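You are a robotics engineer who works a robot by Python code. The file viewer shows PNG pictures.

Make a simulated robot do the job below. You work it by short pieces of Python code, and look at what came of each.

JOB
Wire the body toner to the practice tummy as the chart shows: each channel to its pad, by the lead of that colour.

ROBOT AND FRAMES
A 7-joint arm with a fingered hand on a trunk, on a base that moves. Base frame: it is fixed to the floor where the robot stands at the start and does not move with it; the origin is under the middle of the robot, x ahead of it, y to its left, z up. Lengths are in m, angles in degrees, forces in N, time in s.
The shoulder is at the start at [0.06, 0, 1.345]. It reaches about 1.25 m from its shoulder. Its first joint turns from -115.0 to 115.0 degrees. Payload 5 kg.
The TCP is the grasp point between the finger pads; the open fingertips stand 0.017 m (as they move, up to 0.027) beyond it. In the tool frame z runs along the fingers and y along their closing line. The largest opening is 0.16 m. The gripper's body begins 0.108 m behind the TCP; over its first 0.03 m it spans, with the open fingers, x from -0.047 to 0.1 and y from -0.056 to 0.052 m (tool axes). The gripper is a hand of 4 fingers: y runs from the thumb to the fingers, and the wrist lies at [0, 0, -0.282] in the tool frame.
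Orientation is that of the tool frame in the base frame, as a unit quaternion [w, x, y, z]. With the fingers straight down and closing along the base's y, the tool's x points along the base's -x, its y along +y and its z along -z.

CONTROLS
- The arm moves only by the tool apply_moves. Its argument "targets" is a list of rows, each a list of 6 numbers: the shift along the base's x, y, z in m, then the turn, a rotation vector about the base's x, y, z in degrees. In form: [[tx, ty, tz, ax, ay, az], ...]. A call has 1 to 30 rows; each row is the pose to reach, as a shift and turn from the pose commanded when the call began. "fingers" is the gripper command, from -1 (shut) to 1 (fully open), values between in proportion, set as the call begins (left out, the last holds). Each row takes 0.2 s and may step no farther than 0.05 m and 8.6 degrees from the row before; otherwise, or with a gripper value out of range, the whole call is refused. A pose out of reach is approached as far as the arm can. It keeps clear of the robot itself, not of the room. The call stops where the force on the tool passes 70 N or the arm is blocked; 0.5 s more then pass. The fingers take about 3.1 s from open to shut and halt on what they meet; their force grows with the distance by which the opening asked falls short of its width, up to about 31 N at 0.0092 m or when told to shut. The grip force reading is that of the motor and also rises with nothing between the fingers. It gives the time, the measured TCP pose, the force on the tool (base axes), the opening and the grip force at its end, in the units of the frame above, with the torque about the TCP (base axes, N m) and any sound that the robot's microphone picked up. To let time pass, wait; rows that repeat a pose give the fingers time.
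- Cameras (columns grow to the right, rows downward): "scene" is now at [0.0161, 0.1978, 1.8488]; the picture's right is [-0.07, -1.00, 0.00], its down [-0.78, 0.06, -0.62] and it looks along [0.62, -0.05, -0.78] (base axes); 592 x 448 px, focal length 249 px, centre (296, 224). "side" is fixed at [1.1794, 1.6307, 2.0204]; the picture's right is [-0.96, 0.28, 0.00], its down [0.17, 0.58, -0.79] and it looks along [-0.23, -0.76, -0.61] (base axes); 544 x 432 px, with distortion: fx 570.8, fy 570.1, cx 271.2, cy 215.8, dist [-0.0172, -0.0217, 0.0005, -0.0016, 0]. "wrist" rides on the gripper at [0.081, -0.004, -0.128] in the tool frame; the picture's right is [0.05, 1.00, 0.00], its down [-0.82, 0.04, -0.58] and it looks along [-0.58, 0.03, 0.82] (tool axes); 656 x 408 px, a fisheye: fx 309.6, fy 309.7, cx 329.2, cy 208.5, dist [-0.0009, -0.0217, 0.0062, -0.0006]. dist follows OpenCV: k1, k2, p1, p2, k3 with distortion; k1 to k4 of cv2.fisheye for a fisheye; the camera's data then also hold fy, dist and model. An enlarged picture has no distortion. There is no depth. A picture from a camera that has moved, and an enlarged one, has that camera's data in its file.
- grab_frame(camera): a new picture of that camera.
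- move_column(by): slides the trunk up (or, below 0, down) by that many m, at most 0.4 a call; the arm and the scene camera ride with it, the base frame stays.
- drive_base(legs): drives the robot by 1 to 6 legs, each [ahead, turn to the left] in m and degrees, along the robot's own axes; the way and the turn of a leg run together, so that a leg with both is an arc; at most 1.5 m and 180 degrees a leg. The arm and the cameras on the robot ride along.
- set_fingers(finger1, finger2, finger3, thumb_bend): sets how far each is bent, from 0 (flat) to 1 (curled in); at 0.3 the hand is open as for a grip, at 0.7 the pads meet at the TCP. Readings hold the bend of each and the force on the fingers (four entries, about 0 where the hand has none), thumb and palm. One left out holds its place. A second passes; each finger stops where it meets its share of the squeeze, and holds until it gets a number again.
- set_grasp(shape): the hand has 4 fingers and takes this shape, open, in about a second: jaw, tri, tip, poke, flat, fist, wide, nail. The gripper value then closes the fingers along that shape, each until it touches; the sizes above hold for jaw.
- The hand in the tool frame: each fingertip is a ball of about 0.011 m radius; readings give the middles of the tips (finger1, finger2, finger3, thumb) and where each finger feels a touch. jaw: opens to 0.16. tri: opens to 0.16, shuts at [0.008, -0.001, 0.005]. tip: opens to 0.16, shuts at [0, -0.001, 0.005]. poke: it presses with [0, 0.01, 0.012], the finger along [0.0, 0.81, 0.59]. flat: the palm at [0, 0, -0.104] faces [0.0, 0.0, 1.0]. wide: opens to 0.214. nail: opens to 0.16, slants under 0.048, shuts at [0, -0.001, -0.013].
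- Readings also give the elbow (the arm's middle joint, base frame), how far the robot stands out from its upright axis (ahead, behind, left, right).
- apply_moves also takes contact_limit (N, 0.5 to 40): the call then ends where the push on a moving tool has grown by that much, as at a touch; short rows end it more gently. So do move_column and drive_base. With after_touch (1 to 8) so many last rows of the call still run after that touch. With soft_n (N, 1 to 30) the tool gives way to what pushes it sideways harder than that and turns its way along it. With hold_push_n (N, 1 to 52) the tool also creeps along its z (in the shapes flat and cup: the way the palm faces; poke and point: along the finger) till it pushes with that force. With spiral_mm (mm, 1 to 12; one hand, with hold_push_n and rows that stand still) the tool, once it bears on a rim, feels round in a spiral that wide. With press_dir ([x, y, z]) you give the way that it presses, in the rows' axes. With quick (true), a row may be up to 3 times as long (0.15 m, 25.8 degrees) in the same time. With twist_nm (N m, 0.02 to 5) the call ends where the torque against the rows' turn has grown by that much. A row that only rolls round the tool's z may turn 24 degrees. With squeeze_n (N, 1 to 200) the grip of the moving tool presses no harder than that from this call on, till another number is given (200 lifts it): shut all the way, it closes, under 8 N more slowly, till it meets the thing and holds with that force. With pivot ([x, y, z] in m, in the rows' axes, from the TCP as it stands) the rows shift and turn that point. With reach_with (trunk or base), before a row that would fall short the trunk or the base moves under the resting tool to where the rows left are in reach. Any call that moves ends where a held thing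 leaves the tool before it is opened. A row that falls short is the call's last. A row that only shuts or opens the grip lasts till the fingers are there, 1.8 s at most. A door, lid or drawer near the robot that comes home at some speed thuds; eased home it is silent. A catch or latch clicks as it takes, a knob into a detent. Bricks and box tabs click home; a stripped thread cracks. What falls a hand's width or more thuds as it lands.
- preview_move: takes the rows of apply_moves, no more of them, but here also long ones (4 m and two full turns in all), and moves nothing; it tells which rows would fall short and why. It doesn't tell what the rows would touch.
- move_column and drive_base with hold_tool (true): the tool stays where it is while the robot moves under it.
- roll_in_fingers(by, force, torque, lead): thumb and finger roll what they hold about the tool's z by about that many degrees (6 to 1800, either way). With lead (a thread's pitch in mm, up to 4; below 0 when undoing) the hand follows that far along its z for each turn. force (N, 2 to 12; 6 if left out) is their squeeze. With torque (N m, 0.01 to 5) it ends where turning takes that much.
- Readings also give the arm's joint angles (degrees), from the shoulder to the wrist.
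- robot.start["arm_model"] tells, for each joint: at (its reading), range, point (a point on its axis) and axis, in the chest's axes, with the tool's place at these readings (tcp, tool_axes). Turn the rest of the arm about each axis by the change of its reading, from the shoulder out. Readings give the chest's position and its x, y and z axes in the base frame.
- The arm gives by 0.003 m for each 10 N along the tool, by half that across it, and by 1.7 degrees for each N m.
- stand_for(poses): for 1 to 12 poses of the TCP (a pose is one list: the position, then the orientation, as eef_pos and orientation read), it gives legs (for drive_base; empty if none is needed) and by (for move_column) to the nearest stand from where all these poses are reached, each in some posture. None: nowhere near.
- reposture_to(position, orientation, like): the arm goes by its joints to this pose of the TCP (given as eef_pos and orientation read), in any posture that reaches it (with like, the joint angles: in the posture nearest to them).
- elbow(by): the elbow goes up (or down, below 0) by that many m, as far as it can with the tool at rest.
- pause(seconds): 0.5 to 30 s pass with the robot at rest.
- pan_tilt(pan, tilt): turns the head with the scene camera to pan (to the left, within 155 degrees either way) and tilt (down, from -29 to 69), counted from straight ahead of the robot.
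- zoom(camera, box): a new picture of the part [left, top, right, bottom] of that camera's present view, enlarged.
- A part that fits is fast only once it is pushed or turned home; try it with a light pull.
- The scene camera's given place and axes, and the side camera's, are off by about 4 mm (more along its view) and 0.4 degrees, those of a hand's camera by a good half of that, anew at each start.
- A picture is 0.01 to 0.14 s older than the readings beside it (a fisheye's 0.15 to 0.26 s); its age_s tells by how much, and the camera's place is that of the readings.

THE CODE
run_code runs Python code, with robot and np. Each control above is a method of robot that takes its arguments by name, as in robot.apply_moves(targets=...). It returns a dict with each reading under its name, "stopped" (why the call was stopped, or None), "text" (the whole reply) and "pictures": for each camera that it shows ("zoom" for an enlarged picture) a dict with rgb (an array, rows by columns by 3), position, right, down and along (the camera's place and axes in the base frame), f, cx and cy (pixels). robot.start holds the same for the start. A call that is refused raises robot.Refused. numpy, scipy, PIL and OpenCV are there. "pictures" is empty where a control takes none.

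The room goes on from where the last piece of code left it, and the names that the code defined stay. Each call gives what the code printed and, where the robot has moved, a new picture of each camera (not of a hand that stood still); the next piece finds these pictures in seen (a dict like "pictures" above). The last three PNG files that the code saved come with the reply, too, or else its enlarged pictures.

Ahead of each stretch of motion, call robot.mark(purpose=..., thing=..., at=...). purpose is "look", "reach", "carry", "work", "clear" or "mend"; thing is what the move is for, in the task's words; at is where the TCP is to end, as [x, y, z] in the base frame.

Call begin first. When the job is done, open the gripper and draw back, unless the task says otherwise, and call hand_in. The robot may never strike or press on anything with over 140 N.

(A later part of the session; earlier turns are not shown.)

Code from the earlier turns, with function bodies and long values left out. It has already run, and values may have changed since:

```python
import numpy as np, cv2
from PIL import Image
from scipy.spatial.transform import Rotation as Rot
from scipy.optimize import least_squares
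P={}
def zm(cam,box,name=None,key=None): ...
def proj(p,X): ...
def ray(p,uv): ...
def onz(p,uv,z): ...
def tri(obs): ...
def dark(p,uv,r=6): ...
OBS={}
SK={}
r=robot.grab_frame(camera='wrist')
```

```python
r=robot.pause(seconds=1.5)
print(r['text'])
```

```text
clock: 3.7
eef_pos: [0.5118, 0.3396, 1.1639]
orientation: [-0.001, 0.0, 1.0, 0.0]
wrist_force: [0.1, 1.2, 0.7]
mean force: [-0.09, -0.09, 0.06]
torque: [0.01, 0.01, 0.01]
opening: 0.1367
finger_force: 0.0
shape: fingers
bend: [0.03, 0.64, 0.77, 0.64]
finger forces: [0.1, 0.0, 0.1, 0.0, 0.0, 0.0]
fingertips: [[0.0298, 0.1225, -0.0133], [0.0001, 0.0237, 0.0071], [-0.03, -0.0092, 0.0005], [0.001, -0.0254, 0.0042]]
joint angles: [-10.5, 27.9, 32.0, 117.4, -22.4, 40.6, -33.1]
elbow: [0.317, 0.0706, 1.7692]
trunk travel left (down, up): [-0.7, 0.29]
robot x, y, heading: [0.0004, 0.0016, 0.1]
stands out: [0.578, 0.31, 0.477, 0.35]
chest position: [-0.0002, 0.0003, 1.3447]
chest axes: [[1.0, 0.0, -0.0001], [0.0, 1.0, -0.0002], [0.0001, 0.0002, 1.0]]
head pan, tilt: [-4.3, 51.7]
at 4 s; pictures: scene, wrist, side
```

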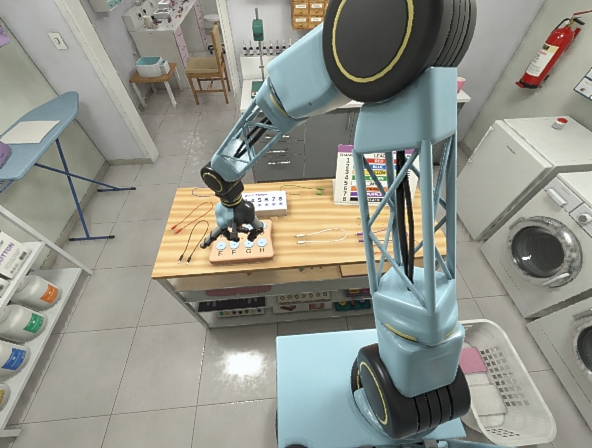

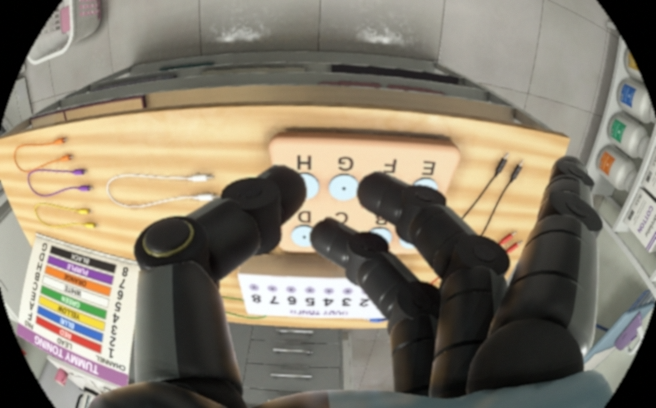

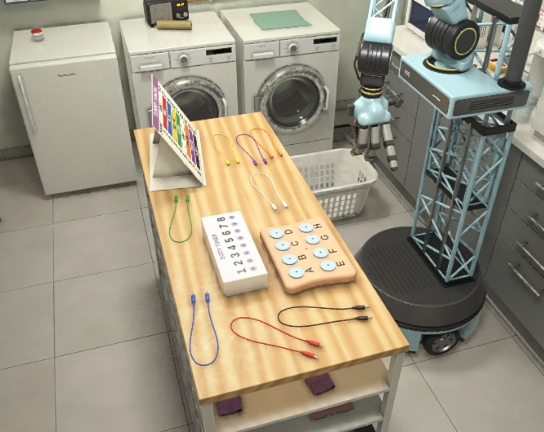

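```python
AM=robot.start['arm_model']
A_at=np.array(AM['at']);A_pt=np.array(AM['point']);A_ax=np.array(AM['axis']);A_ax/=np.linalg.norm(A_ax,axis=1)[:,None];A_rg=np.array(AM['range'])
R_t0=Rot.from_matrix(np.array(AM['tool_axes']).T).as_matrix()
def fk(q,chest=(0,0,1.345),hd=0):
    R=np.eye(3);t=np.zeros(3);pts=[]
    for i in range(7):
        pts.append(R@A_pt[i]+t)
        Ri=Rot.from_rotvec(A_ax[i]*np.radians(q[i]-A_at[i])).as_matrix()
        t=t+R@(A_pt[i]-Ri@A_pt[i]);R=R@Ri
    Rc=Rot.from_euler('z',hd,degrees=True).as_matrix(); c=np.array(chest)
    return Rc@(R@np.array(AM['tcp'])+t)+c,Rc@R@R_t0,np.array(pts)@Rc.T+c
def ik(p,R,q0,chest=(0,0,1.345),hd=0):
    def f(q):
        pp,RR,_=fk(q,chest,hd)
        return np.r_[(pp-p)*1000,Rot.from_matrix(RR@R.T).as_rotvec()*300,(q-q0)*0.005]
    s=least_squares(f,np.clip(q0,A_rg[:,0]+1,A_rg[:,1]-1),bounds=(A_rg[:,0],A_rg[:,1]))
    return s.x,np.linalg.norm(s.fun[:6])
def Rtool(az,tilt,roll=0):
    """tool z leans 'tilt' from straight down toward azimuth az; +x (camera) is on the upper side for tilt>0, lower side for tilt<0"""
    a=np.radians(az);t=np.radians(tilt);d=np.array([np.cos(a),np.sin(a),0]);up=np.array([0,0,1.])
    z=d*np.sin(t)-up*np.cos(t);x=d*np.cos(t)+up*np.sin(t)
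    return Rot.from_rotvec(d*np.radians(roll)).as_matrix()@np.stack([x,np.cross(z,x),z],1)
def q2R(q): return Rot.from_quat([q[1],q[2],q[3],q[0]]).as_matrix()
def R2q(R):
    q=Rot.from_matrix(R).as_quat(); return [q[3],q[0],q[1],q[2]]
def follow(q,poses,chest,hd=0,n=8):
    for nm,p,R in poses:
        p0,R0,_=fk(q,chest,hd); rv=Rot.from_matrix(R@R0.T).as_rotvec()
        for s in np.linspace(0,1,n+1)[1:]:
            q,e=ik(p0+(np.array(p)-p0)*s,Rot.from_rotvec(rv*s).as_matrix()@R0,q,chest,hd)
        print(nm,np.round(q),'err %.1f'%e,'elbow',fk(q,chest,hd)[2][3].round(2))
    return q
print(q2R([-0.001,0,1,0]),Rtool(180,0))
for ch in [(0.17,0,1.345)]:
    q=follow(A_at,[('white pick',(0.722,0.131,0.86),Rtool(94,52)),('5 lean+y',(0.89,0.32,0.93),Rtool(90,-38)),
      ('white pick2',(0.68,0.131,0.86),Rtool(94,52)),('B lean+y',(0.77,0.437,0.91),Rtool(90,-38)),('mid',(0.9,0.2,1.1),Rtool(0,0)),
      ('green pick',(1.04,-0.02,0.86),Rtool(-100,52)),('4 lean -y',(0.89,0.358,0.93),Rtool(-90,-38)),('E lean -x',(0.67,0.495,0.91),Rtool(-180,-38))],ch)
```

```text
[[-1.     0.    -0.002]
 [ 0.     1.     0.   ]
 [ 0.002  0.    -1.   ]] [[-1.  0.  0.]
 [ 0.  1.  0.]
 [ 0.  0. -1.]]
white pick [ 47.  81.  40. 113.   9.  22. -41.] err 0.0 elbow [ 0.59 -0.34  1.39]
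5 lean+y [-53.  75. -31.  67.   1.  65.  37.] err 0.0 elbow [0.54 0.38 1.44]
white pick2 [ 52.  83.  41. 118.  -4.  18. -31.] err 0.0 elbow [ 0.56 -0.38  1.37]
B lean+y [-64.  76. -28.  68.   4.  69.  46.] err 0.0 elbow [0.46 0.43 1.43]
mid [-44.  48. -40.  97.  39.  50.  77.] err 0.0 elbow [0.53 0.25 1.65]
green pick [ -37.  127. -124.   59.   90.   90.  172.] err 48.1 elbow [0.58 0.22 1.06]
4 lean -y [-63. 109. -87.  95. 142. 108. 152.] err 0.0 elbow [0.48 0.4  1.18]
E lean -x [-86.  62. -34. 113. 164.   2. 172.] err 47.8 elbow [0.28 0.46 1.55]
at 4 s; pictures: none, as the robot has not moved
```

```python
robot.mark(purpose='reach',thing='plug of the white lead',at=[0.722,0.131,0.86])
r=robot.drive_base(legs=[[0.16,0]])
print(r['text'])
zm('wrist',[230,130,490,390],'c.png')
```

```text
clock: 5.7
eef_pos: [0.6712, 0.3376, 1.1632]
orientation: [0.0, 0.002, 1.0, 0.001]
wrist_force: [0.7, 0.2, 0.9]
torque: [-0.02, -0.04, -0.02]
opening: 0.1367
finger_force: 0.0
shape: fingers
bend: [0.03, 0.64, 0.91, 0.64]
finger forces: [0.0, 0.1, 0.0, 0.1, 0.0, 0.1]
fingertips: [[0.0298, 0.1225, -0.0133], [0.0001, 0.0237, 0.0071], [-0.0293, -0.0263, -0.0301], [0.001, -0.0254, 0.0042]]
joint angles: [-10.5, 27.9, 32.0, 117.4, -22.4, 40.6, -33.1]
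elbow: [0.4756, 0.0703, 1.7702]
trunk travel left (down, up): [-0.7, 0.29]
robot x, y, heading: [0.1596, 0.0007, -0.1]
stands out: [0.578, 0.31, 0.477, 0.35]
chest position: [0.1583, 0.0004, 1.3443]
chest axes: [[1.0, -0.0038, -0.0002], [0.0038, 1.0, -0.0002], [0.0002, 0.0002, 1.0]]
head pan, tilt: [-4.3, 51.7]
at 6 s; pictures: scene, wrist, side, c.png
```

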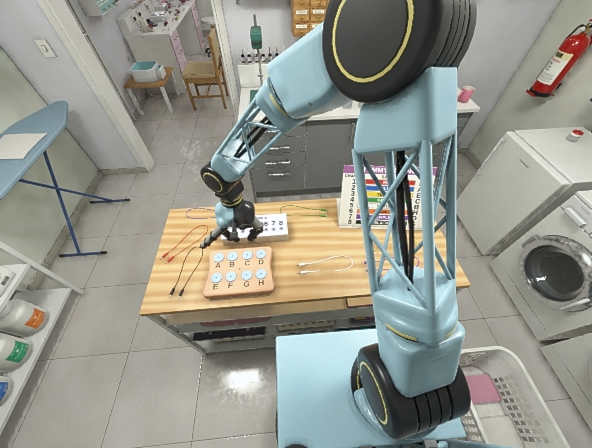

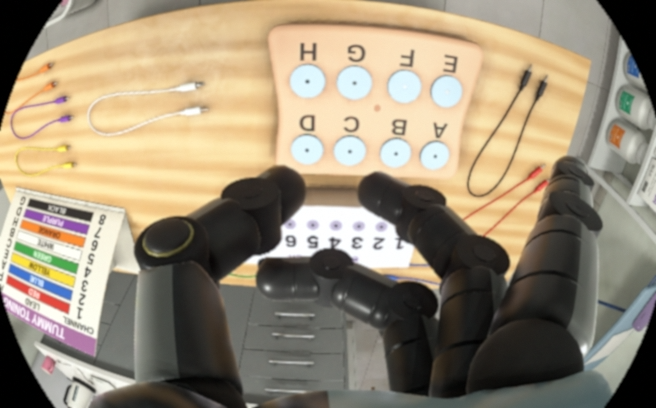

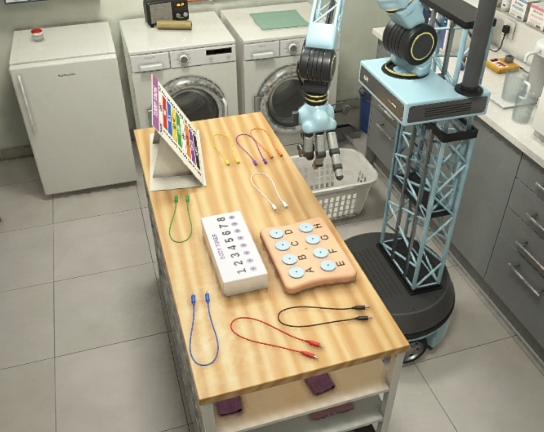

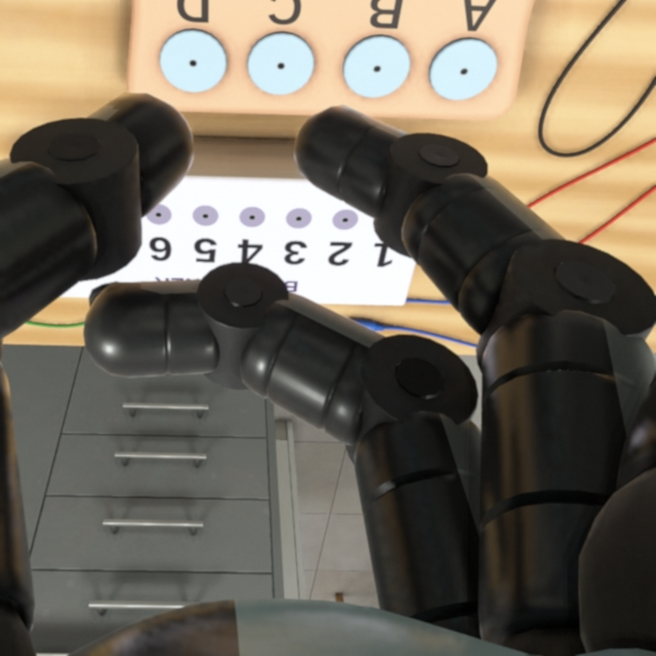

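```python
LAST=r
def tool(r): return np.array(r['eef_pos']),q2R(r['orientation'])
p=zm('wrist',[270,30,480,240],'a.png','w1')
zm('scene',[195,210,295,300],'b.png','sc1')
zm('wrist',[130,50,250,170],'c.png','w1w')
T,R=tool(LAST)
for k in ['w0','w1']:
    pp=P[k]; TT,RR=tool(robot.start) if k=='w0' else (T,R)
    print(RR.T@(pp['position']-TT),RR.T@pp['right'],RR.T@pp['down'],RR.T@pp['along'])
for k in SK:
    print(k,proj(P['w1'],SK[k])[0].round(),proj(P['sc1'],SK[k])[0].round())
```

```text
[ 0.0807 -0.0059 -0.128 ] [0.0518 0.9987 0.0008] [-0.8139  0.0428 -0.5793] [-0.5786  0.0293  0.815 ]
[ 0.0807 -0.0055 -0.1294] [0.0508 0.9987 0.0021] [-0.8155  0.0428 -0.5771] [-0.5764  0.0277  0.8167]
1 [367. 616.] [204. 110.]
2 [309. 615.] [243. 107.]
3 [251. 613.] [282. 105.]
4 [192. 611.] [320. 102.]
5 [134. 610.] [359.  99.]
6 [ 75. 608.] [397.  96.]
7 [ 16. 606.] [435.  94.]
8 [-43. 605.] [473.  91.]
A [457. 429.] [161. 232.]
B [348. 426.] [229. 227.]
C [228. 422.] [304. 221.]
D [118. 419.] [372. 216.]
E [507. 240.] [149. 333.]
F [381. 236.] [221. 327.]
G [243. 231.] [301. 321.]
H [116. 227.] [372. 314.]
at 6 s; pictures: a.png, b.png, c.png
```

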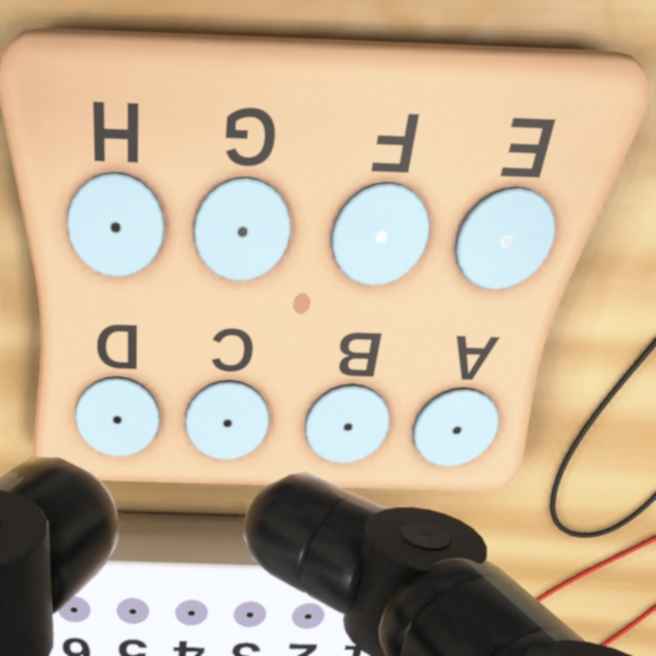

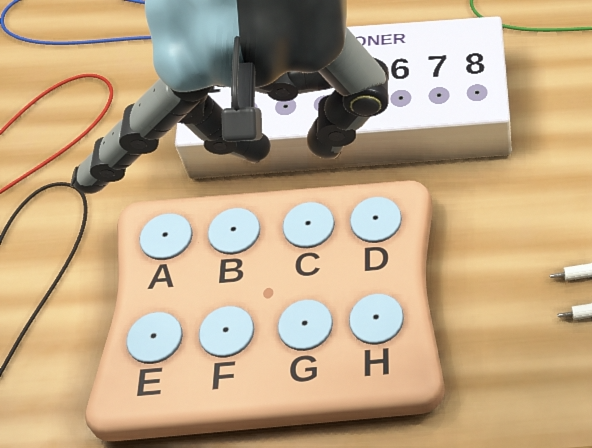

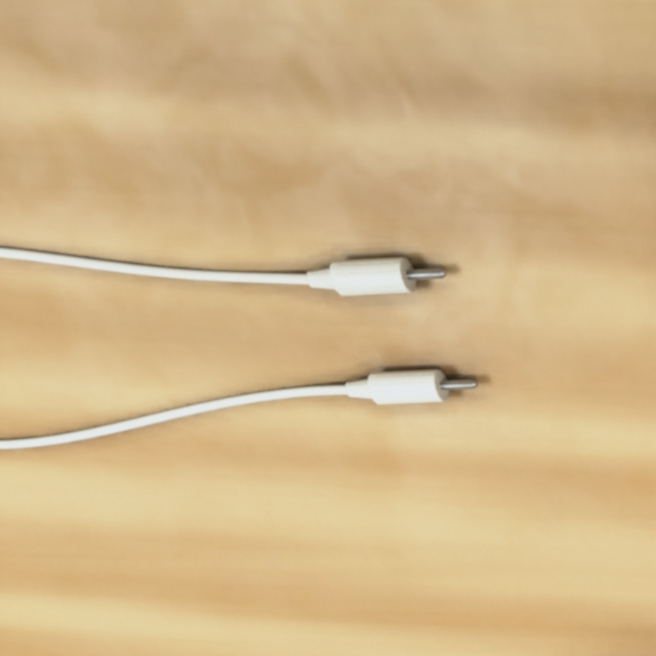

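```python
CAM={}
for k in P: CAM[k]='side' if k.startswith('sd') or k=='h_sd' else ('scene' if k.startswith('sc') or k=='h_sc' else 'wrist')
for k,uv in {'A':(457,430),'B':(348,427),'C':(227,423),'D':(117,419),'G':(242,231),'H':(115,227),'2':(308,616),'3':(250,614),'4':(191,613),'5':(133,611),'6':(74,609)}.items():
    OBS[k].append(('w1',dark(P['w1'],uv,6 if k.isdigit() else 9)))
for k,uv in {'A':(165,235),'B':(233,229),'C':(308,223),'D':(375,217),'E':(153,336),'F':(226,329),'G':(305,323),'H':(376,317),'6':(401,98),'7':(439,95),'8':(477,92),'3':(285,106)}.items():
    OBS[k].append(('sc1',dark(P['sc1'],uv,4)))
COR={c:np.zeros(6) for c in ['side','scene','wrist']}
def corr(p,c):
    B=np.stack([p['right'],p['down'],p['along']],1)
    q=dict(p); q['position']=p['position']+B@c[:3]
    B=B@Rot.from_rotvec(c[3:]).as_matrix()
    q['right'],q['down'],q['along']=B.T
    return q
def C(k): return corr(P[k],COR[CAM[k]])
EXTRA=[]  # (picture key, uv, fixed world point, sigma m)
def BA(verbose=True):
    keys=list(OBS); cams=['side','scene','wrist']
    grp={}
    for k in keys:
        for pk,uv in OBS[k]:
            if CAM[pk]!='side': grp.setdefault(tuple(P[pk]['position']),len(grp))
    ng=len(grp)
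    sig={'side':np.r_[.004,.004,.006,[np.radians(.4)]*3],'scene':np.r_[.004,.004,.006,[np.radians(.4)]*3],'wrist':np.r_[.002,.002,.003,[np.radians(.22)]*3]}
    sg=np.r_[[.0004]*3,[np.radians(.06)]*3]
    def f(x,rep=False):
        res=[];cc={c:x[6*i:6*i+6] for i,c in enumerate(cams)}
        g=x[18:18+6*ng].reshape(-1,6); X=x[18+6*ng:].reshape(-1,3); cache={}
        def cam(pk):
            if pk not in cache:
                t=tuple(P[pk]['position'])
                cache[pk]=corr({a:b for a,b in P[pk].items() if a!='rgb'},cc[CAM[pk]]+(g[grp[t]] if t in grp else 0))
            return cache[pk]
        for i,k in enumerate(keys):
            for pk,uv in OBS[k]:
                res.append((proj(cam(pk),X[i])[0]+0-(np.array(uv)+0))/0.7)
        for pk,uv,Xw,s in EXTRA:
            c=cam(pk); res.append((proj(c,Xw)[0]-uv)*np.linalg.norm(Xw-c['position'])/c['f']/s)
        if rep: print('rms px',np.sqrt(np.mean(np.concatenate(res)**2))*.7,'pose noise',np.abs(g[:,:3]).max(),np.degrees(np.abs(g[:,3:]).max()))
        for c in cams: res.append(cc[c]/sig[c])
        res.append((g/sg).ravel())
        return np.concatenate(res)
    x0=np.r_[np.concatenate([COR[c] for c in cams]),np.zeros(6*ng),np.concatenate([SK[k] for k in keys])]
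    s=least_squares(f,x0,x_scale=1e-3); f(s.x,True)
    for i,c in enumerate(cams):
        COR[c]=s.x[6*i:6*i+6]; print(c,COR[c][:3]*1000,np.degrees(COR[c][3:]))
    X=s.x[18+6*ng:].reshape(-1,3)
    cov=np.linalg.inv(s.jac.T@s.jac); print('sd mm',np.sqrt(np.diag(cov))[[0,1,2,6,7,8,12,13,14,-3,-2,-1]]*1000)
    for i,k in enumerate(keys):
        SK[k]=X[i]
        if verbose: print(k,X[i])
for nm,obs in {'w_a':[('sd_w',(286,316)),('sc_m',(235,345)),('w1w',(477,383))],'w_b':[('sd_w',(350,300)),('sc_m',(243,382)),('w1w',(446,272))]}.items():
    print(nm,tri([(P[a],b) for a,b in obs]))
BA()
for nm,obs in {'w_a':[('sd_w',(286,316)),('sc_m',(235,345)),('w1w',(477,383))],'w_b':[('sd_w',(350,300)),('sc_m',(243,382)),('w1w',(446,272))],
 'k1':[('sd_rk',(481,73)),('sc_l',(181,421))],'r2':[('sd_rk',(173,380)),('sc_l',(92,254))],'g1':[('sd_g',(219,89)),('sc_m',(408,82))],'p1':[('sd_ypo',(314,313)),('sc_r',(116,237))]}.items():
    print(nm,tri([(C(a),b) for a,b in obs]))
```

```text
w_a (array([0.7222, 0.155 , 0.8526]), [0.0021, 0.0017, 0.0009])
w_b (array([0.6828, 0.151 , 0.8523]), [0.0018, 0.0019, 0.0007])
rms px 0.07654593620690298 pose noise 3.881819211352936e-05 0.013625726753275605
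side [-0.0372 -0.081  -0.971 ] [ 0.1005 -0.0067  0.1568]
scene [ 0.2403 -2.674   1.5151] [-0.0699 -0.1433  0.0595]
wrist [ 0.0706 -0.7373 -0.171 ] [-0.0417 -0.013  -0.0243]
sd mm [3.5796 3.6664 4.8648 3.2329 3.1998 3.2262 1.8576 1.876  2.6661 2.5841 2.395  3.1682]
1 [0.8882 0.4647 0.9147]
2 [0.8886 0.4287 0.9148]
3 [0.889  0.3927 0.9149]
4 [0.8894 0.3568 0.9149]
5 [0.8898 0.3208 0.915 ]
6 [0.8902 0.2848 0.9151]
7 [0.8905 0.2489 0.9152]
8 [0.891  0.2129 0.9151]
A [0.7685 0.4954 0.8976]
B [0.7693 0.4355 0.8977]
C [0.7703 0.3696 0.8977]
D [0.7711 0.3096 0.8977]
E [0.6705 0.494  0.8974]
F [0.6713 0.4341 0.8975]
G [0.6723 0.3682 0.8976]
H [0.6732 0.3082 0.8977]
w_a (array([0.7214, 0.1569, 0.8572]), [0.0004, 0.0005, 0.0001])
w_b (array([0.6822, 0.153 , 0.857 ]), [0.0002, 0.0008, 0.0006])
k1 (array([0.6042, 0.6488, 0.8568]), [0.001, 0.001])
r2 (array([0.802 , 0.7739, 0.8574]), [0.0008, 0.0008])
g1 (array([ 1.033 , -0.041 ,  0.8593]), [0.0004, 0.0004])
p1 (array([ 0.7108, -0.1396,  0.857 ]), [0.0002, 0.0002])
at 6 s; pictures: none, as the robot has not moved
```

```python
from scipy.interpolate import CubicSpline
from scipy.spatial.transform import Slerp
LOG=[]
def brief(r):
    print('t',r['clock'],'stop:',r['stopped'],'| pos',r['eef_pos'],'F',r['wrist_force'],r.get('mean force',''),'Tq',r['torque'])
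    print('   bend',r['bend'],'ff',r['finger forces'],'q',r['joint angles'])
    std=('clock','eef_pos','orientation','wrist_force','torque','opening','finger_force','shape','bend','finger forces','fingertips','joint angles','elbow','trunk travel','robot x','stands out','chest','head pan','mean force')
    for l in r['text'].split('\n'):
        if l.strip() and not l.startswith(std): print('   >',l)
CMD=list(tool(LAST))
def note(r):
    global LAST
    LAST=r
    if 'wrist' in r['pictures']:
        w=r['pictures']['wrist']; LOG.append((tool(r),w['position'],np.stack([w['right'],w['down'],w['along']],1),(CMD[0].copy(),CMD[1].copy()),r['stopped']))
    return r
def path(wps,v=0.04,w=7.0,blend=0.04,start=None):
    """smooth rows through waypoints [(p,R),...]; corners are rounded"""
    st=start or CMD
    ps=[np.array(st[0],float)]+[np.array(p,float) for p,R in wps]; Rs=[st[1]]+[R for p,R in wps]
    rs=Rot.from_matrix(np.array(Rs))
    cost=[max(np.linalg.norm(ps[i+1]-ps[i])/v,np.degrees((rs[i+1]*rs[i].inv()).magnitude())/w,1e-3) for i in range(len(wps))]
    tt=np.r_[0,np.cumsum(cost)]; sl=Slerp(tt,rs); ps=np.array(ps)
    n=int(np.ceil(tt[-1]+1.5)); u=np.arange(1,n+1)
    vel=np.minimum(1,np.minimum(u,n+1-u)/2.5); s=np.cumsum(vel)/vel.sum()*tt[-1]
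    out=[]
    for x in s:
        x=min(x,tt[-1]); h=min(blend/v,x,tt[-1]-x)
        xs=np.clip(x+np.linspace(-h,h,7),0,tt[-1])
        out.append((np.stack([np.interp(xs,tt,ps[:,j]) for j in range(3)],1).mean(0),sl(xs).mean().as_matrix()))
    return out
def rows_of(poses):
    return [[float(a) for a in np.r_[p-CMD[0],np.degrees(Rot.from_matrix(R@CMD[1].T).as_rotvec())]] for p,R in poses]
def run(poses,show=True,**kw):
    while poses:
        k=len(poses) if len(poses)<=30 else min(30,(len(poses)+1)//2)
        part,poses=poses[:k],poses[k:]
        r=robot.apply_moves(targets=rows_of(part),**kw)
        if r['stopped'] or 'hold_push_n' in kw or 'soft_n' in kw: CMD[:]=list(pose(r))
        else: CMD[:]=[part[-1][0].copy(),part[-1][1].copy()]
        note(r)
        if r['stopped']: break
    if show: brief(r)
    return r
def pose(r): return tool(r)
def go(wps,v=0.04,w=7.0,blend=0.04,**kw): return run(path(wps,v,w,blend),**kw)
def prev(wps,**kw):
    ps=path(wps,**kw); ps=ps[::-1][::int(np.ceil(len(ps)/30))][::-1]
    print(robot.preview_move(targets=rows_of(ps))['text'])
PIN=np.array([0.0005,-0.001,0.0056])   # middle between the two pinch balls, tool frame
def dirv(az): return np.array([np.cos(np.radians(az)),np.sin(np.radians(az)),0])
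ZT=0.851
tip=np.array([0.7214,0.157,0.857]); az=94
Rg=Rtool(az,46); g=tip-0.030*dirv(az); g[2]=ZT+0.011
Tg=g-Rg@PIN
wps=[(Tg+[0,0,0.12],Rg),(Tg+[0,0,0.035],Rg)]
prev(wps)
robot.mark(purpose='reach',thing='plug of the white lead',at=Tg.tolist())
r=go(wps)
print(r['fingertips'])
zm('wrist',[230,110,490,370],'c.png','w2')
zm('side',[230,140,320,212],'b.png')
```

```text
every row is in reach
fingertips at the last pose, as now bent (base frame): [[0.846, 0.142, 0.932], [0.747, 0.128, 0.896], [0.701, 0.078, 0.9], [0.699, 0.123, 0.898]]
t 9.8 stop: None | pos [0.7228, 0.1228, 0.9012] F [-0.2, -0.2, 0.4]  Tq [0.01, -0.01, -0.01]
   bend [0.03, 0.64, 1.0, 0.64] ff [0.1, 0.1, 0.2, 0.0, 0.1, 0.0] q [41.7, 70.9, 37.4, 116.1, 16.3, 20.9, -41.1]
   > joints allow a turn about the tool's z of: [260.0, -200.0]
[[0.0298, 0.1225, -0.0133], [0.0001, 0.0237, 0.0071], [-0.0295, -0.0253, -0.0524], [0.001, -0.0254, 0.0042]]
at 10 s; pictures: scene, wrist, side, c.png, b.png
```

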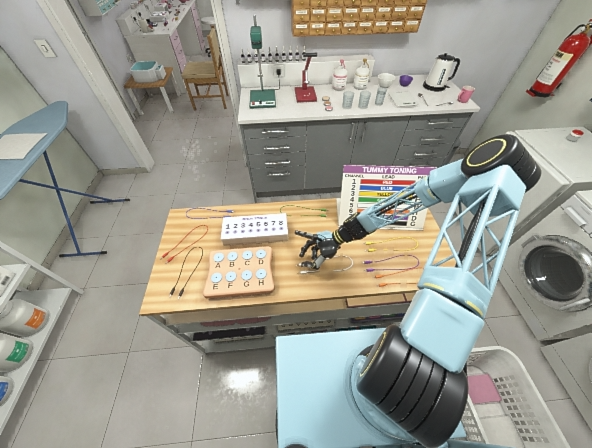

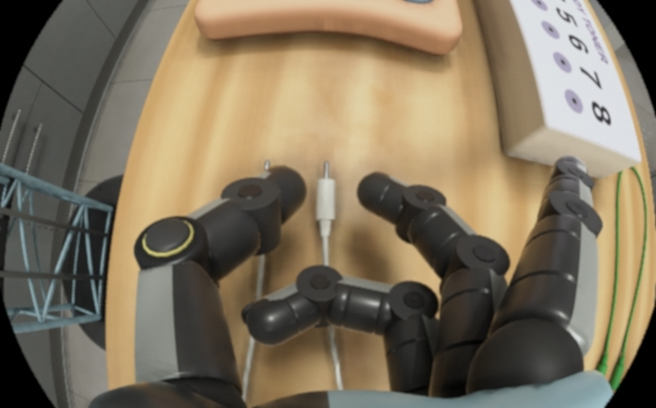

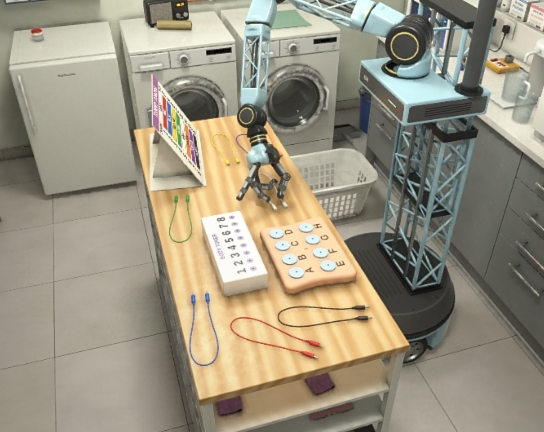

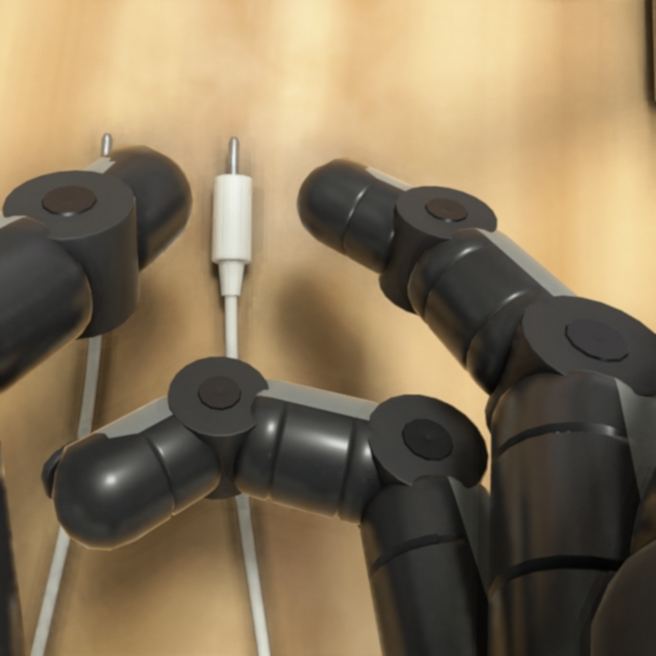

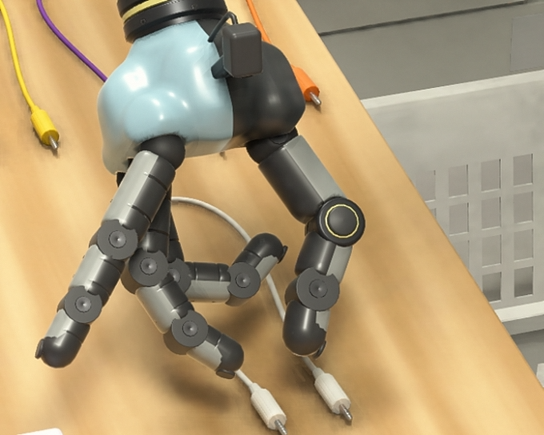

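```python
CAM['w2']='wrist'
for (T,R),cp,cB,(Tc,Rc),st in LOG: print('meas',R.T@(cp-T),(R.T@cB).T.ravel(),'\ncmd ',Rc.T@(cp-Tc),(Rc.T@cB).T.ravel())
T,R=tool(LAST); c=C('w2')
def onx(c,uv,x,T,R):
    o,d=ray(c,uv); o=R.T@(o-T); d=R.T@d
    return o+d*(x-o[0])/d[0]
print('DIP3',onx(c,(218,393),-0.03+0.013,T,R),'PIP3',onx(c,(427,439),-0.03+0.013,T,R))
print('DIP2',onx(c,(446,209),0.013,T,R),'PIP2',onx(c,(596,340),0.014,T,R),'thumb IP',onx(c,(69,201),0.014,T,R))
for f in LAST['fingertips']: print(proj(c,T+R@np.array(f)))
print(tri([(C('sd_w'),(286,316)),(C('sc_m'),(235,345)),(C('w1w'),(477,383)),(c,(234,136))]))
print(tri([(C('sd_w'),(350,300)),(C('sc_m'),(243,382)),(C('w1w'),(446,272)),(c,(107,133))]))
print(onz(c,(234,136),0.857),onz(c,(231,295),0.857))
zm('scene',[330,155,430,235],'a.png')
zm('wrist',[280,150,380,250],'b.png','w2z');CAM['w2z']='wrist'
zm('wrist',[500,0,640,140],'c.png','w2t');CAM['w2t']='wrist'
```

```text
DIP3 [-0.017  -0.0029 -0.0431] PIP3 [-0.017   0.0364 -0.0526]
DIP2 [ 0.013   0.0417 -0.0194] PIP2 [ 0.014   0.0548 -0.0572] thumb IP [ 0.014  -0.033  -0.0239]
[[860.1173 138.3283]]
[[333.1569 191.5325]]
[[ 99.975  469.3186]]
[[131.2288 185.89  ]]
(array([0.721 , 0.1563, 0.8566]), [0.0003, 0.0011, 0.0007, 0.0016])
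(array([0.6817, 0.1524, 0.8567]), [0.0003, 0.0011, 0.0009, 0.0017])
[0.7197 0.1551 0.857 ] [0.7243 0.1055 0.857 ]
at 10 s; pictures: a.png, b.png, c.png
```

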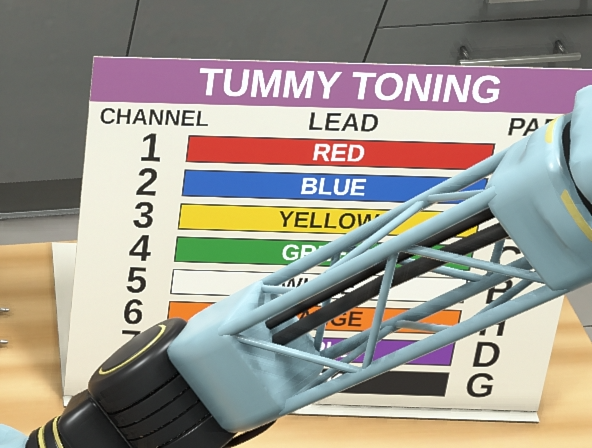

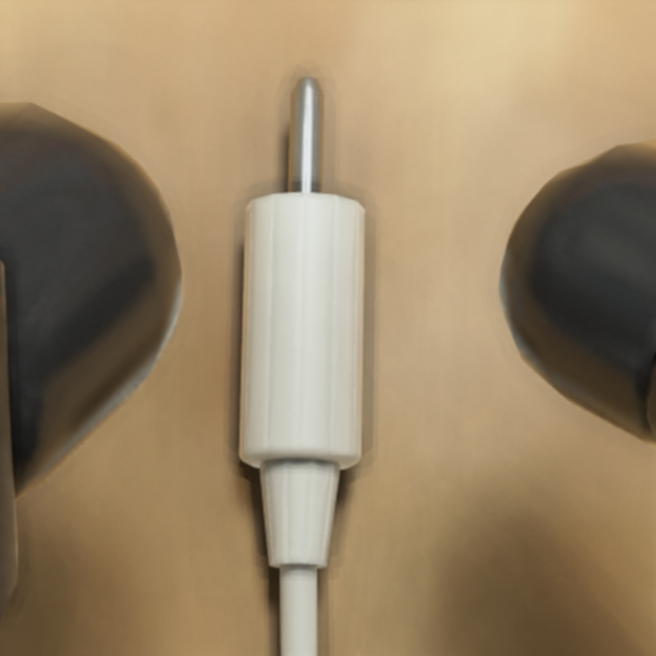

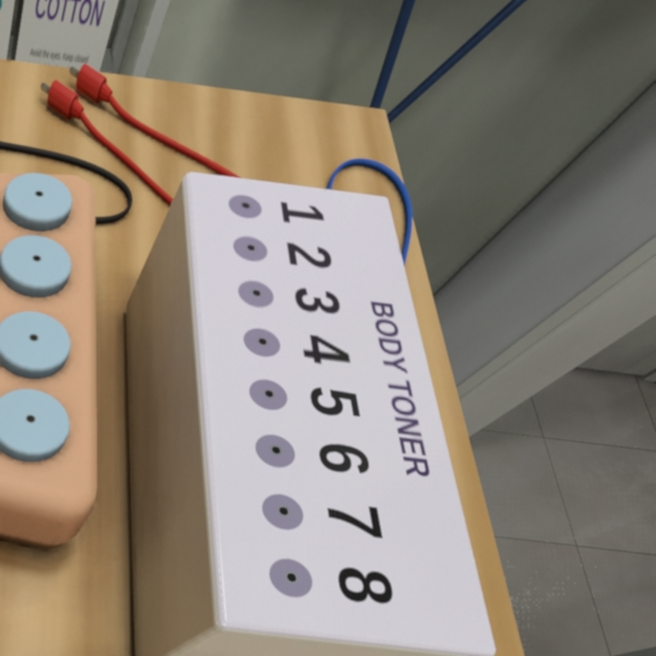

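```python
for k,uv in {'1':(246,205),'2':(251,247),'3':(256,292),'4':(262,341),'5':(269,393),'6':(276,450),'7':(283,511),'8':(291,577),'A':(39,193),'B':(36,258),'C':(33,337),'D':(30,418)}.items():
    OBS[k].append(('w2t',dark(P['w2t'],uv,7)))
BA()
c=C('w2z')
print(onz(c,(309,77),0.857),onz(c,(299,567),0.857))
print('cam in tool',R.T@(P['w2']['position']-T),R.T@P['w2']['along'], 'cmd',CMD[1].T@(P['w2']['position']-CMD[0]),CMD[1].T@P['w2']['along'])
print(LAST['pictures'].keys())
# distance from plug width
for z in [0.855,0.857,0.859]:
    print(z,np.linalg.norm(onz(c,(243,330),z)-onz(c,(363,330),z)),np.linalg.norm(onz(c,(309,77),z)-onz(c,(299,567),z)))
```

```text
rms px 0.06766065321811475 pose noise 6.619016202085885e-05 0.01972414994316246
side [-0.0066 -0.4556 -1.3699] [0.0704 0.0414 0.1237]
scene [ 0.386  -2.01    0.3774] [-0.1412 -0.1238  0.0879]
wrist [ 0.0897 -2.5767 -0.5599] [-0.0173 -0.0223  0.005 ]
sd mm [3.463  3.4677 4.577  3.1529 3.1227 3.0043 1.2506 0.898  2.2474 1.2113 1.1454 2.3132]
1 [0.8867 0.4646 0.9135]
2 [0.8871 0.4286 0.9136]
3 [0.8875 0.3925 0.9136]
4 [0.8878 0.3565 0.9136]
5 [0.8882 0.3205 0.9136]
6 [0.8886 0.2845 0.9137]
7 [0.889  0.2485 0.9137]
8 [0.8894 0.2125 0.9136]
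A [0.7668 0.4954 0.8965]
B [0.7677 0.4354 0.8965]
C [0.7686 0.3694 0.8965]
D [0.7694 0.3094 0.8964]
E [0.6687 0.494  0.8964]
F [0.6696 0.434  0.8964]
G [0.6705 0.3681 0.8964]
H [0.6713 0.3081 0.8965]
[0.7196 0.157  0.857 ] [0.7241 0.1071 0.857 ]
cam in tool [ 0.0811 -0.004  -0.1296] [-0.5764  0.031   0.8166] cmd [ 0.0815 -0.0053 -0.1301] [-0.575   0.0266  0.8178]
dict_keys([])
0.855 0.012075115101939437 0.050573419667136674
0.857 0.011951607355661847 0.0500561402017308
0.859 0.011828099609384034 0.04953886073632486
at 10 s; pictures: none, as the robot has not moved
```

```python
PIN=np.array([0.0004,0.0,0.0053]); ZT=0.850; TILT=53
tip=onz(c,(309,77),0.8565); back=onz(c,(299,567),0.8565); az=np.degrees(np.arctan2(*(tip-back)[1::-1])); print(az)
Rg=Rtool(az,TILT); g=tip-0.031*dirv(az); g[2]=ZT+0.012
Tg=g-Rg@PIN
robot.mark(purpose='reach',thing='plug of the white lead',at=Tg.tolist())
r=note(robot.set_fingers(finger2=0.652,thumb_bend=0.652)); print(r['fingertips'])
r=go([(Tg+[0,0,0.018],Rg),(Tg+[0,0,0.006],Rg)],v=0.015,w=4,blend=0.005)
r=go([(Tg+[0,0,-0.004],Rg)],v=0.002,contact_limit=2.5)
print(Tg, r['fingertips'])
zm('wrist',[260,130,400,270],'c.png','w3');CAM['w3']='wrist'
zm('side',[230,150,320,222],'b.png')
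zm('scene',[270,220,370,295],'a.png')
```

```text
95.19027196082291
[[0.0298, 0.1225, -0.0133], [-0.0001, 0.0204, 0.0079], [-0.0295, -0.0253, -0.0524], [-0.0001, -0.0239, 0.0048]]
t 12.1 stop: None | pos [0.7218, 0.1215, 0.8697] F [-0.1, -0.4, 0.3]  Tq [-0.02, 0.01, 0.0]
   bend [0.03, 0.65, 1.0, 0.65] ff [0.1, 0.0, 0.0, 0.0, 0.1, 0.0] q [44.8, 78.5, 37.9, 111.1, 14.5, 26.3, -45.3]
   > joints allow a turn about the tool's z of: [260.0, -190.0]
t 13.6 stop: stopped in row 5: the force on the tool changed by as much as was asked; the commanded pose now lies on the row's line, as far along as the tool got | pos [0.7226, 0.1203, 0.8674] F [0.4, -0.6, 2.3]  Tq [0.01, 0.1, 0.02]
   bend [0.03, 0.65, 1.0, 0.66] ff [0.0, 0.0, 0.0, 0.0, 2.2, 0.0] q [44.7, 78.8, 37.7, 110.8, 14.4, 26.2, -45.3]
   > touch: [-, -, -, [-0.0076, -0.0251, 0.0186]]
   > joints allow a turn about the tool's z of: [260.0, -180.0]
   > stopped in row 5: the force on the tool changed by as much as was asked; the commanded pose now lies on the row's line, as far along as the tool got
[0.7228 0.1218 0.8649] [[0.0298, 0.1225, -0.0133], [-0.0001, 0.0204, 0.0079], [-0.0295, -0.0253, -0.0524], [0.0001, -0.0228, 0.005]]
at 14 s; pictures: scene, wrist, side, c.png, b.png, a.png
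```

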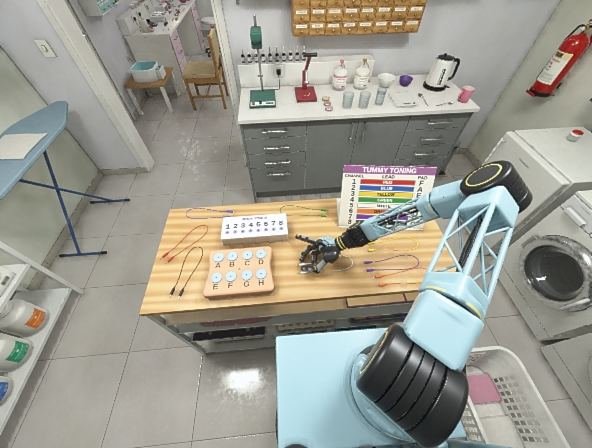

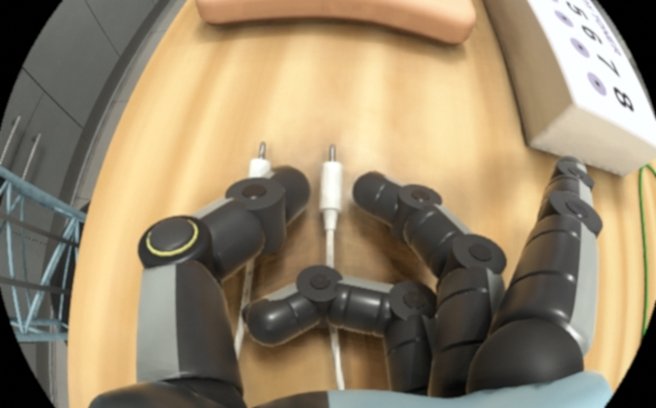

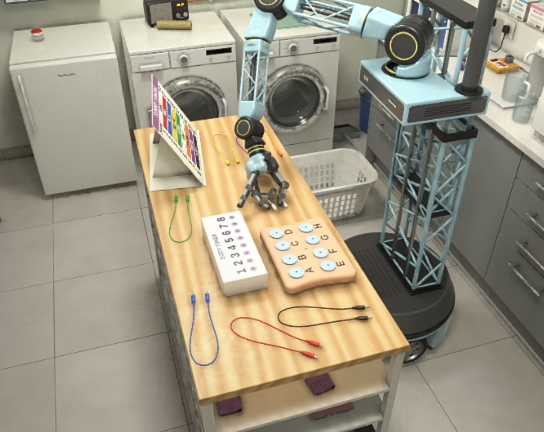

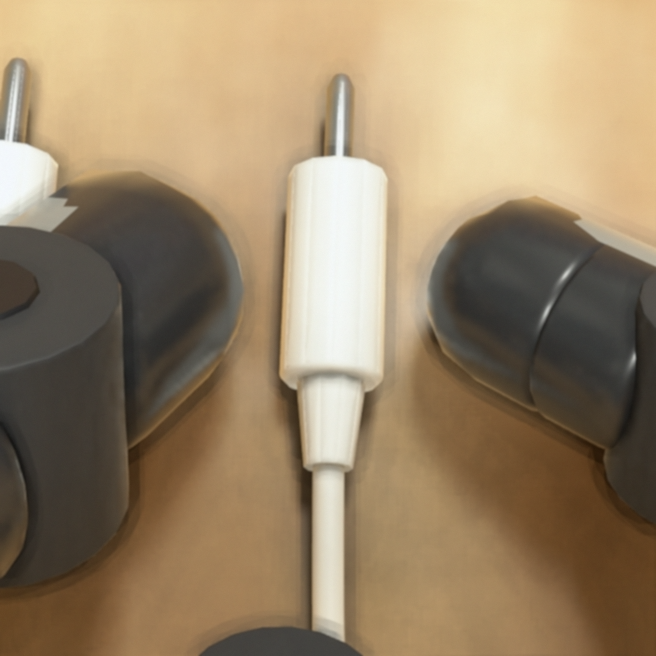

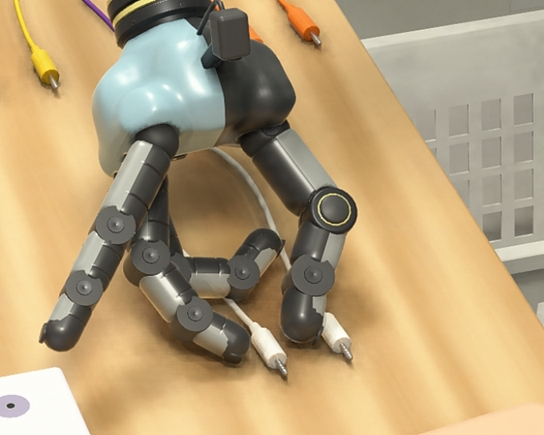

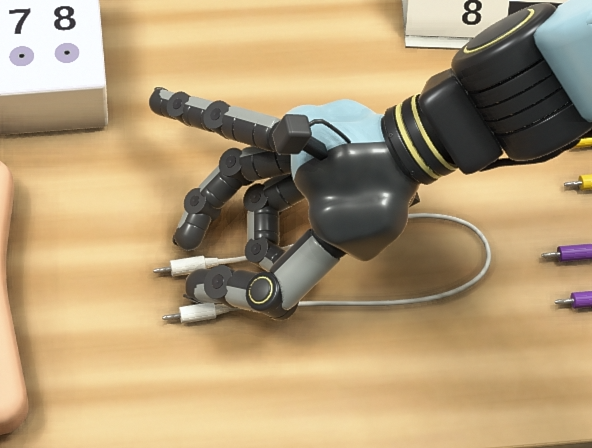

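```python
r=note(robot.set_fingers(finger2=0.72,thumb_bend=0.72)); brief(r); print(r['fingertips'],r['finger_force'],r['opening'])
zm('wrist',[260,130,400,270],'c.png','w4');CAM['w4']='wrist'
zm('side',[230,150,320,222],'b.png')
```

```text
t 14.6 stop: None | pos [0.7223, 0.1206, 0.8675] F [-1.0, 0.7, 1.9] [-0.91, -0.21, 2.2] Tq [0.02, 0.02, -0.01]
   bend [0.03, 0.69, 1.0, 0.7] ff [0.1, 8.0, 0.0, 0.0, 8.5, 0.1] q [44.8, 78.8, 37.8, 110.9, 14.4, 26.2, -45.3]
   > touch: [-, [-0.004, 0.0071, 0.0087], -, [-0.0053, -0.0028, 0.0082]]
[[0.0298, 0.1225, -0.0133], [-0.0003, 0.0136, 0.0063], [-0.0295, -0.0253, -0.0524], [-0.0002, -0.011, 0.0044]] 8.2 0.1231
at 15 s; pictures: scene, wrist, side, c.png, b.png
```

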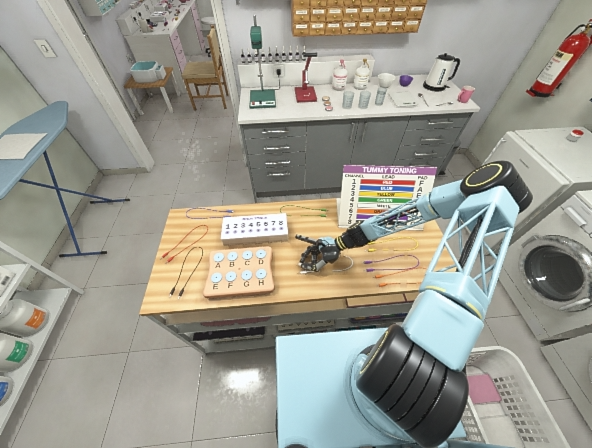

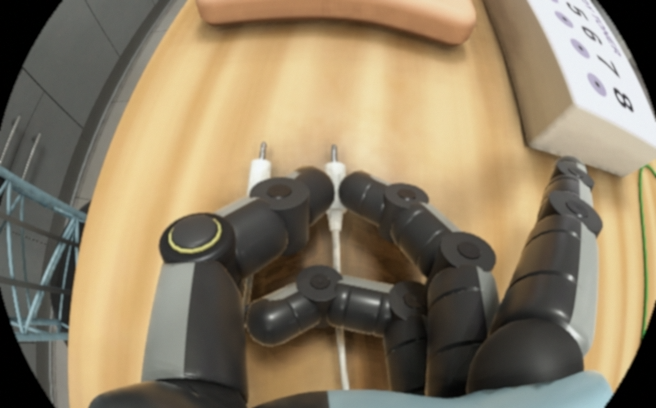

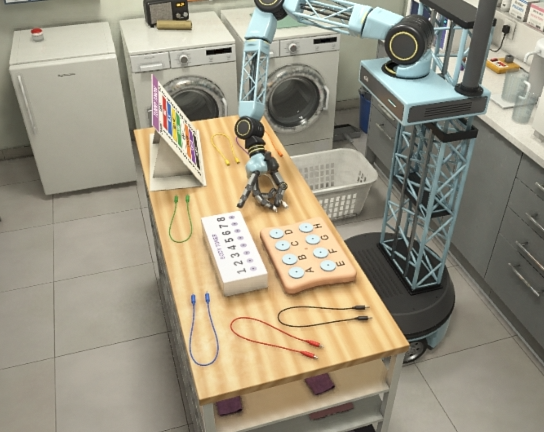

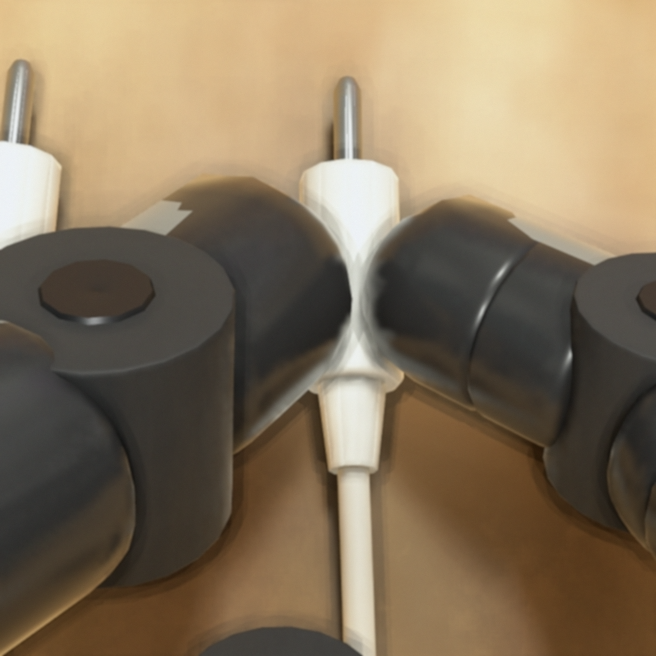

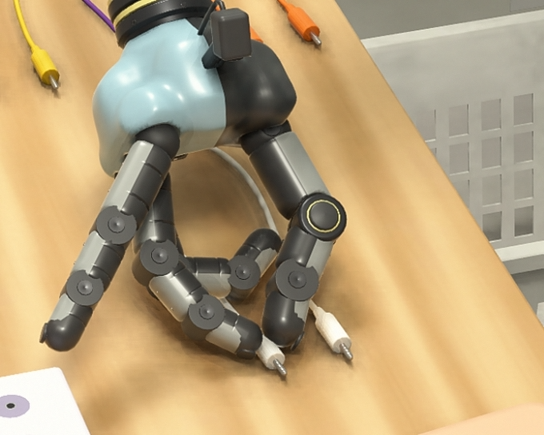

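```python
robot.mark(purpose='carry',thing='white lead to channel 5',at=[0.888,0.32,0.93])
r=go([(CMD[0]+[0,0,0.03],CMD[1])],v=0.008); print(r['fingertips'])
zm('wrist',[260,130,400,270],'c.png','w5');CAM['w5']='wrist'
zm('side',[230,150,320,222],'b.png','sd5');CAM['sd5']='side'
zm('scene',[270,220,370,295],'a.png','sc5');CAM['sc5']='scene'
```

```text
t 15.7 stop: stopped in row 4: the held thing left the tool; the commanded pose is now the measured one | pos [0.7231, 0.1211, 0.8765] F [0.9, 0.2, 0.7]  Tq [0.0, -0.01, 0.0]
   bend [0.03, 0.71, 1.0, 0.36] ff [0.0, 0.0, 0.0, 0.1, 0.0, 0.0] q [45.0, 77.9, 38.1, 111.5, 14.5, 26.2, -44.9]
   > joints allow a turn about the tool's z of: [260.0, -190.0]
   > stopped in row 4: the held thing left the tool; the commanded pose is now the measured one
[[0.0298, 0.1225, -0.0133], [-0.0007, 0.0083, 0.004], [-0.0295, -0.0253, -0.0524], [0.0004, -0.0079, 0.0029]]
at 16 s; pictures: scene, wrist, side, c.png, b.png, a.png
```

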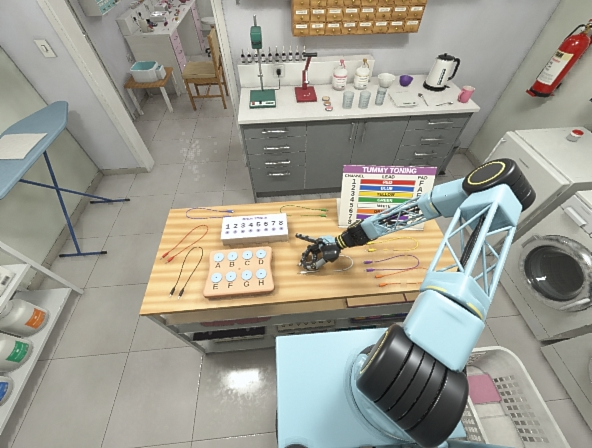

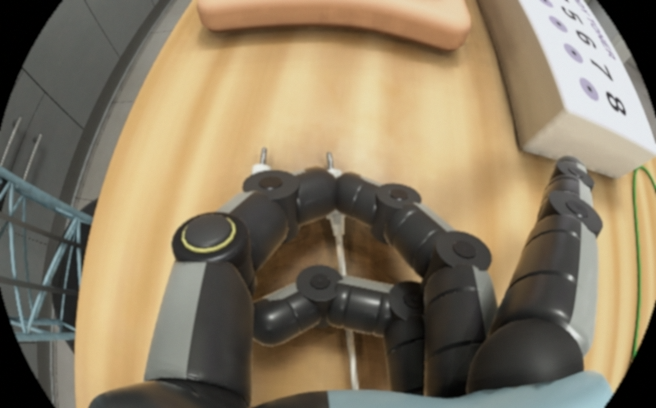

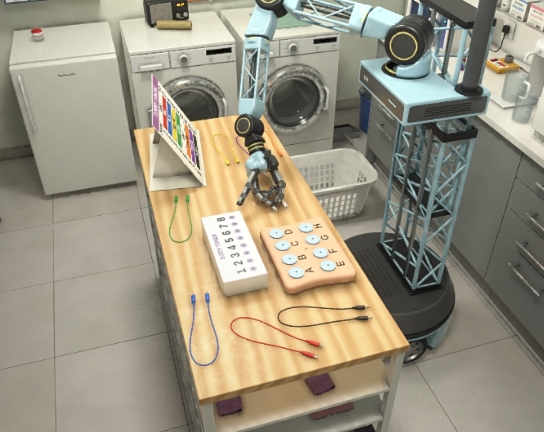

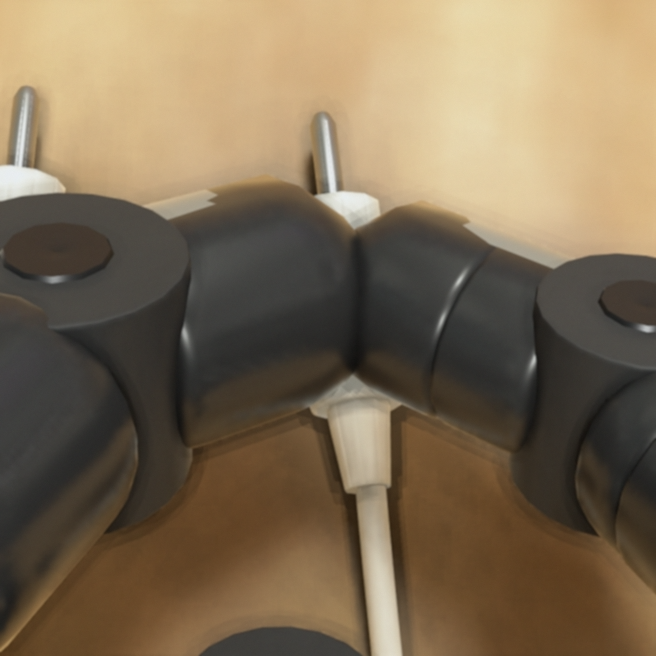

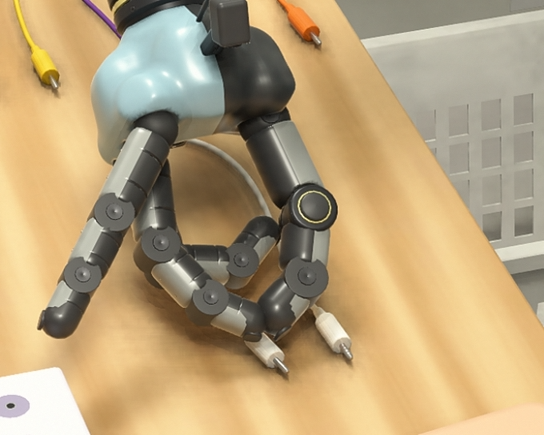

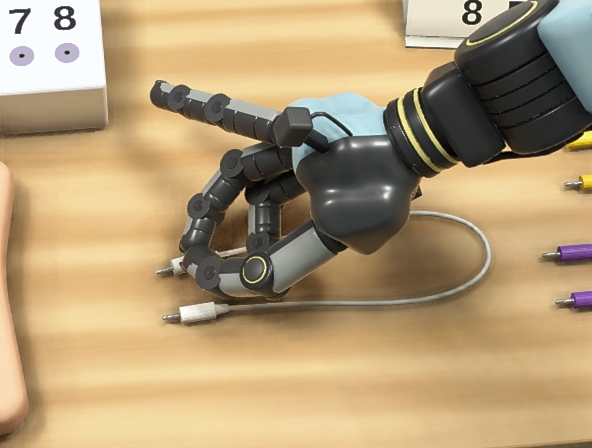

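```python
zm('wrist',[230,280,320,360],'c.png','w6');CAM['w6']='wrist'
p=zm('side',[230,160,310,224]); Image.fromarray(p['rgb']).crop((0,150,400,435)).resize((1200,855),Image.BICUBIC).save('b.png')
p=zm('scene',[285,225,345,280]); print(p['f']); Image.fromarray(p['rgb']).resize((1184,896),Image.BICUBIC).save('a.png')
```

```text
2030.3
at 16 s; pictures: c.png, b.png, a.png
```

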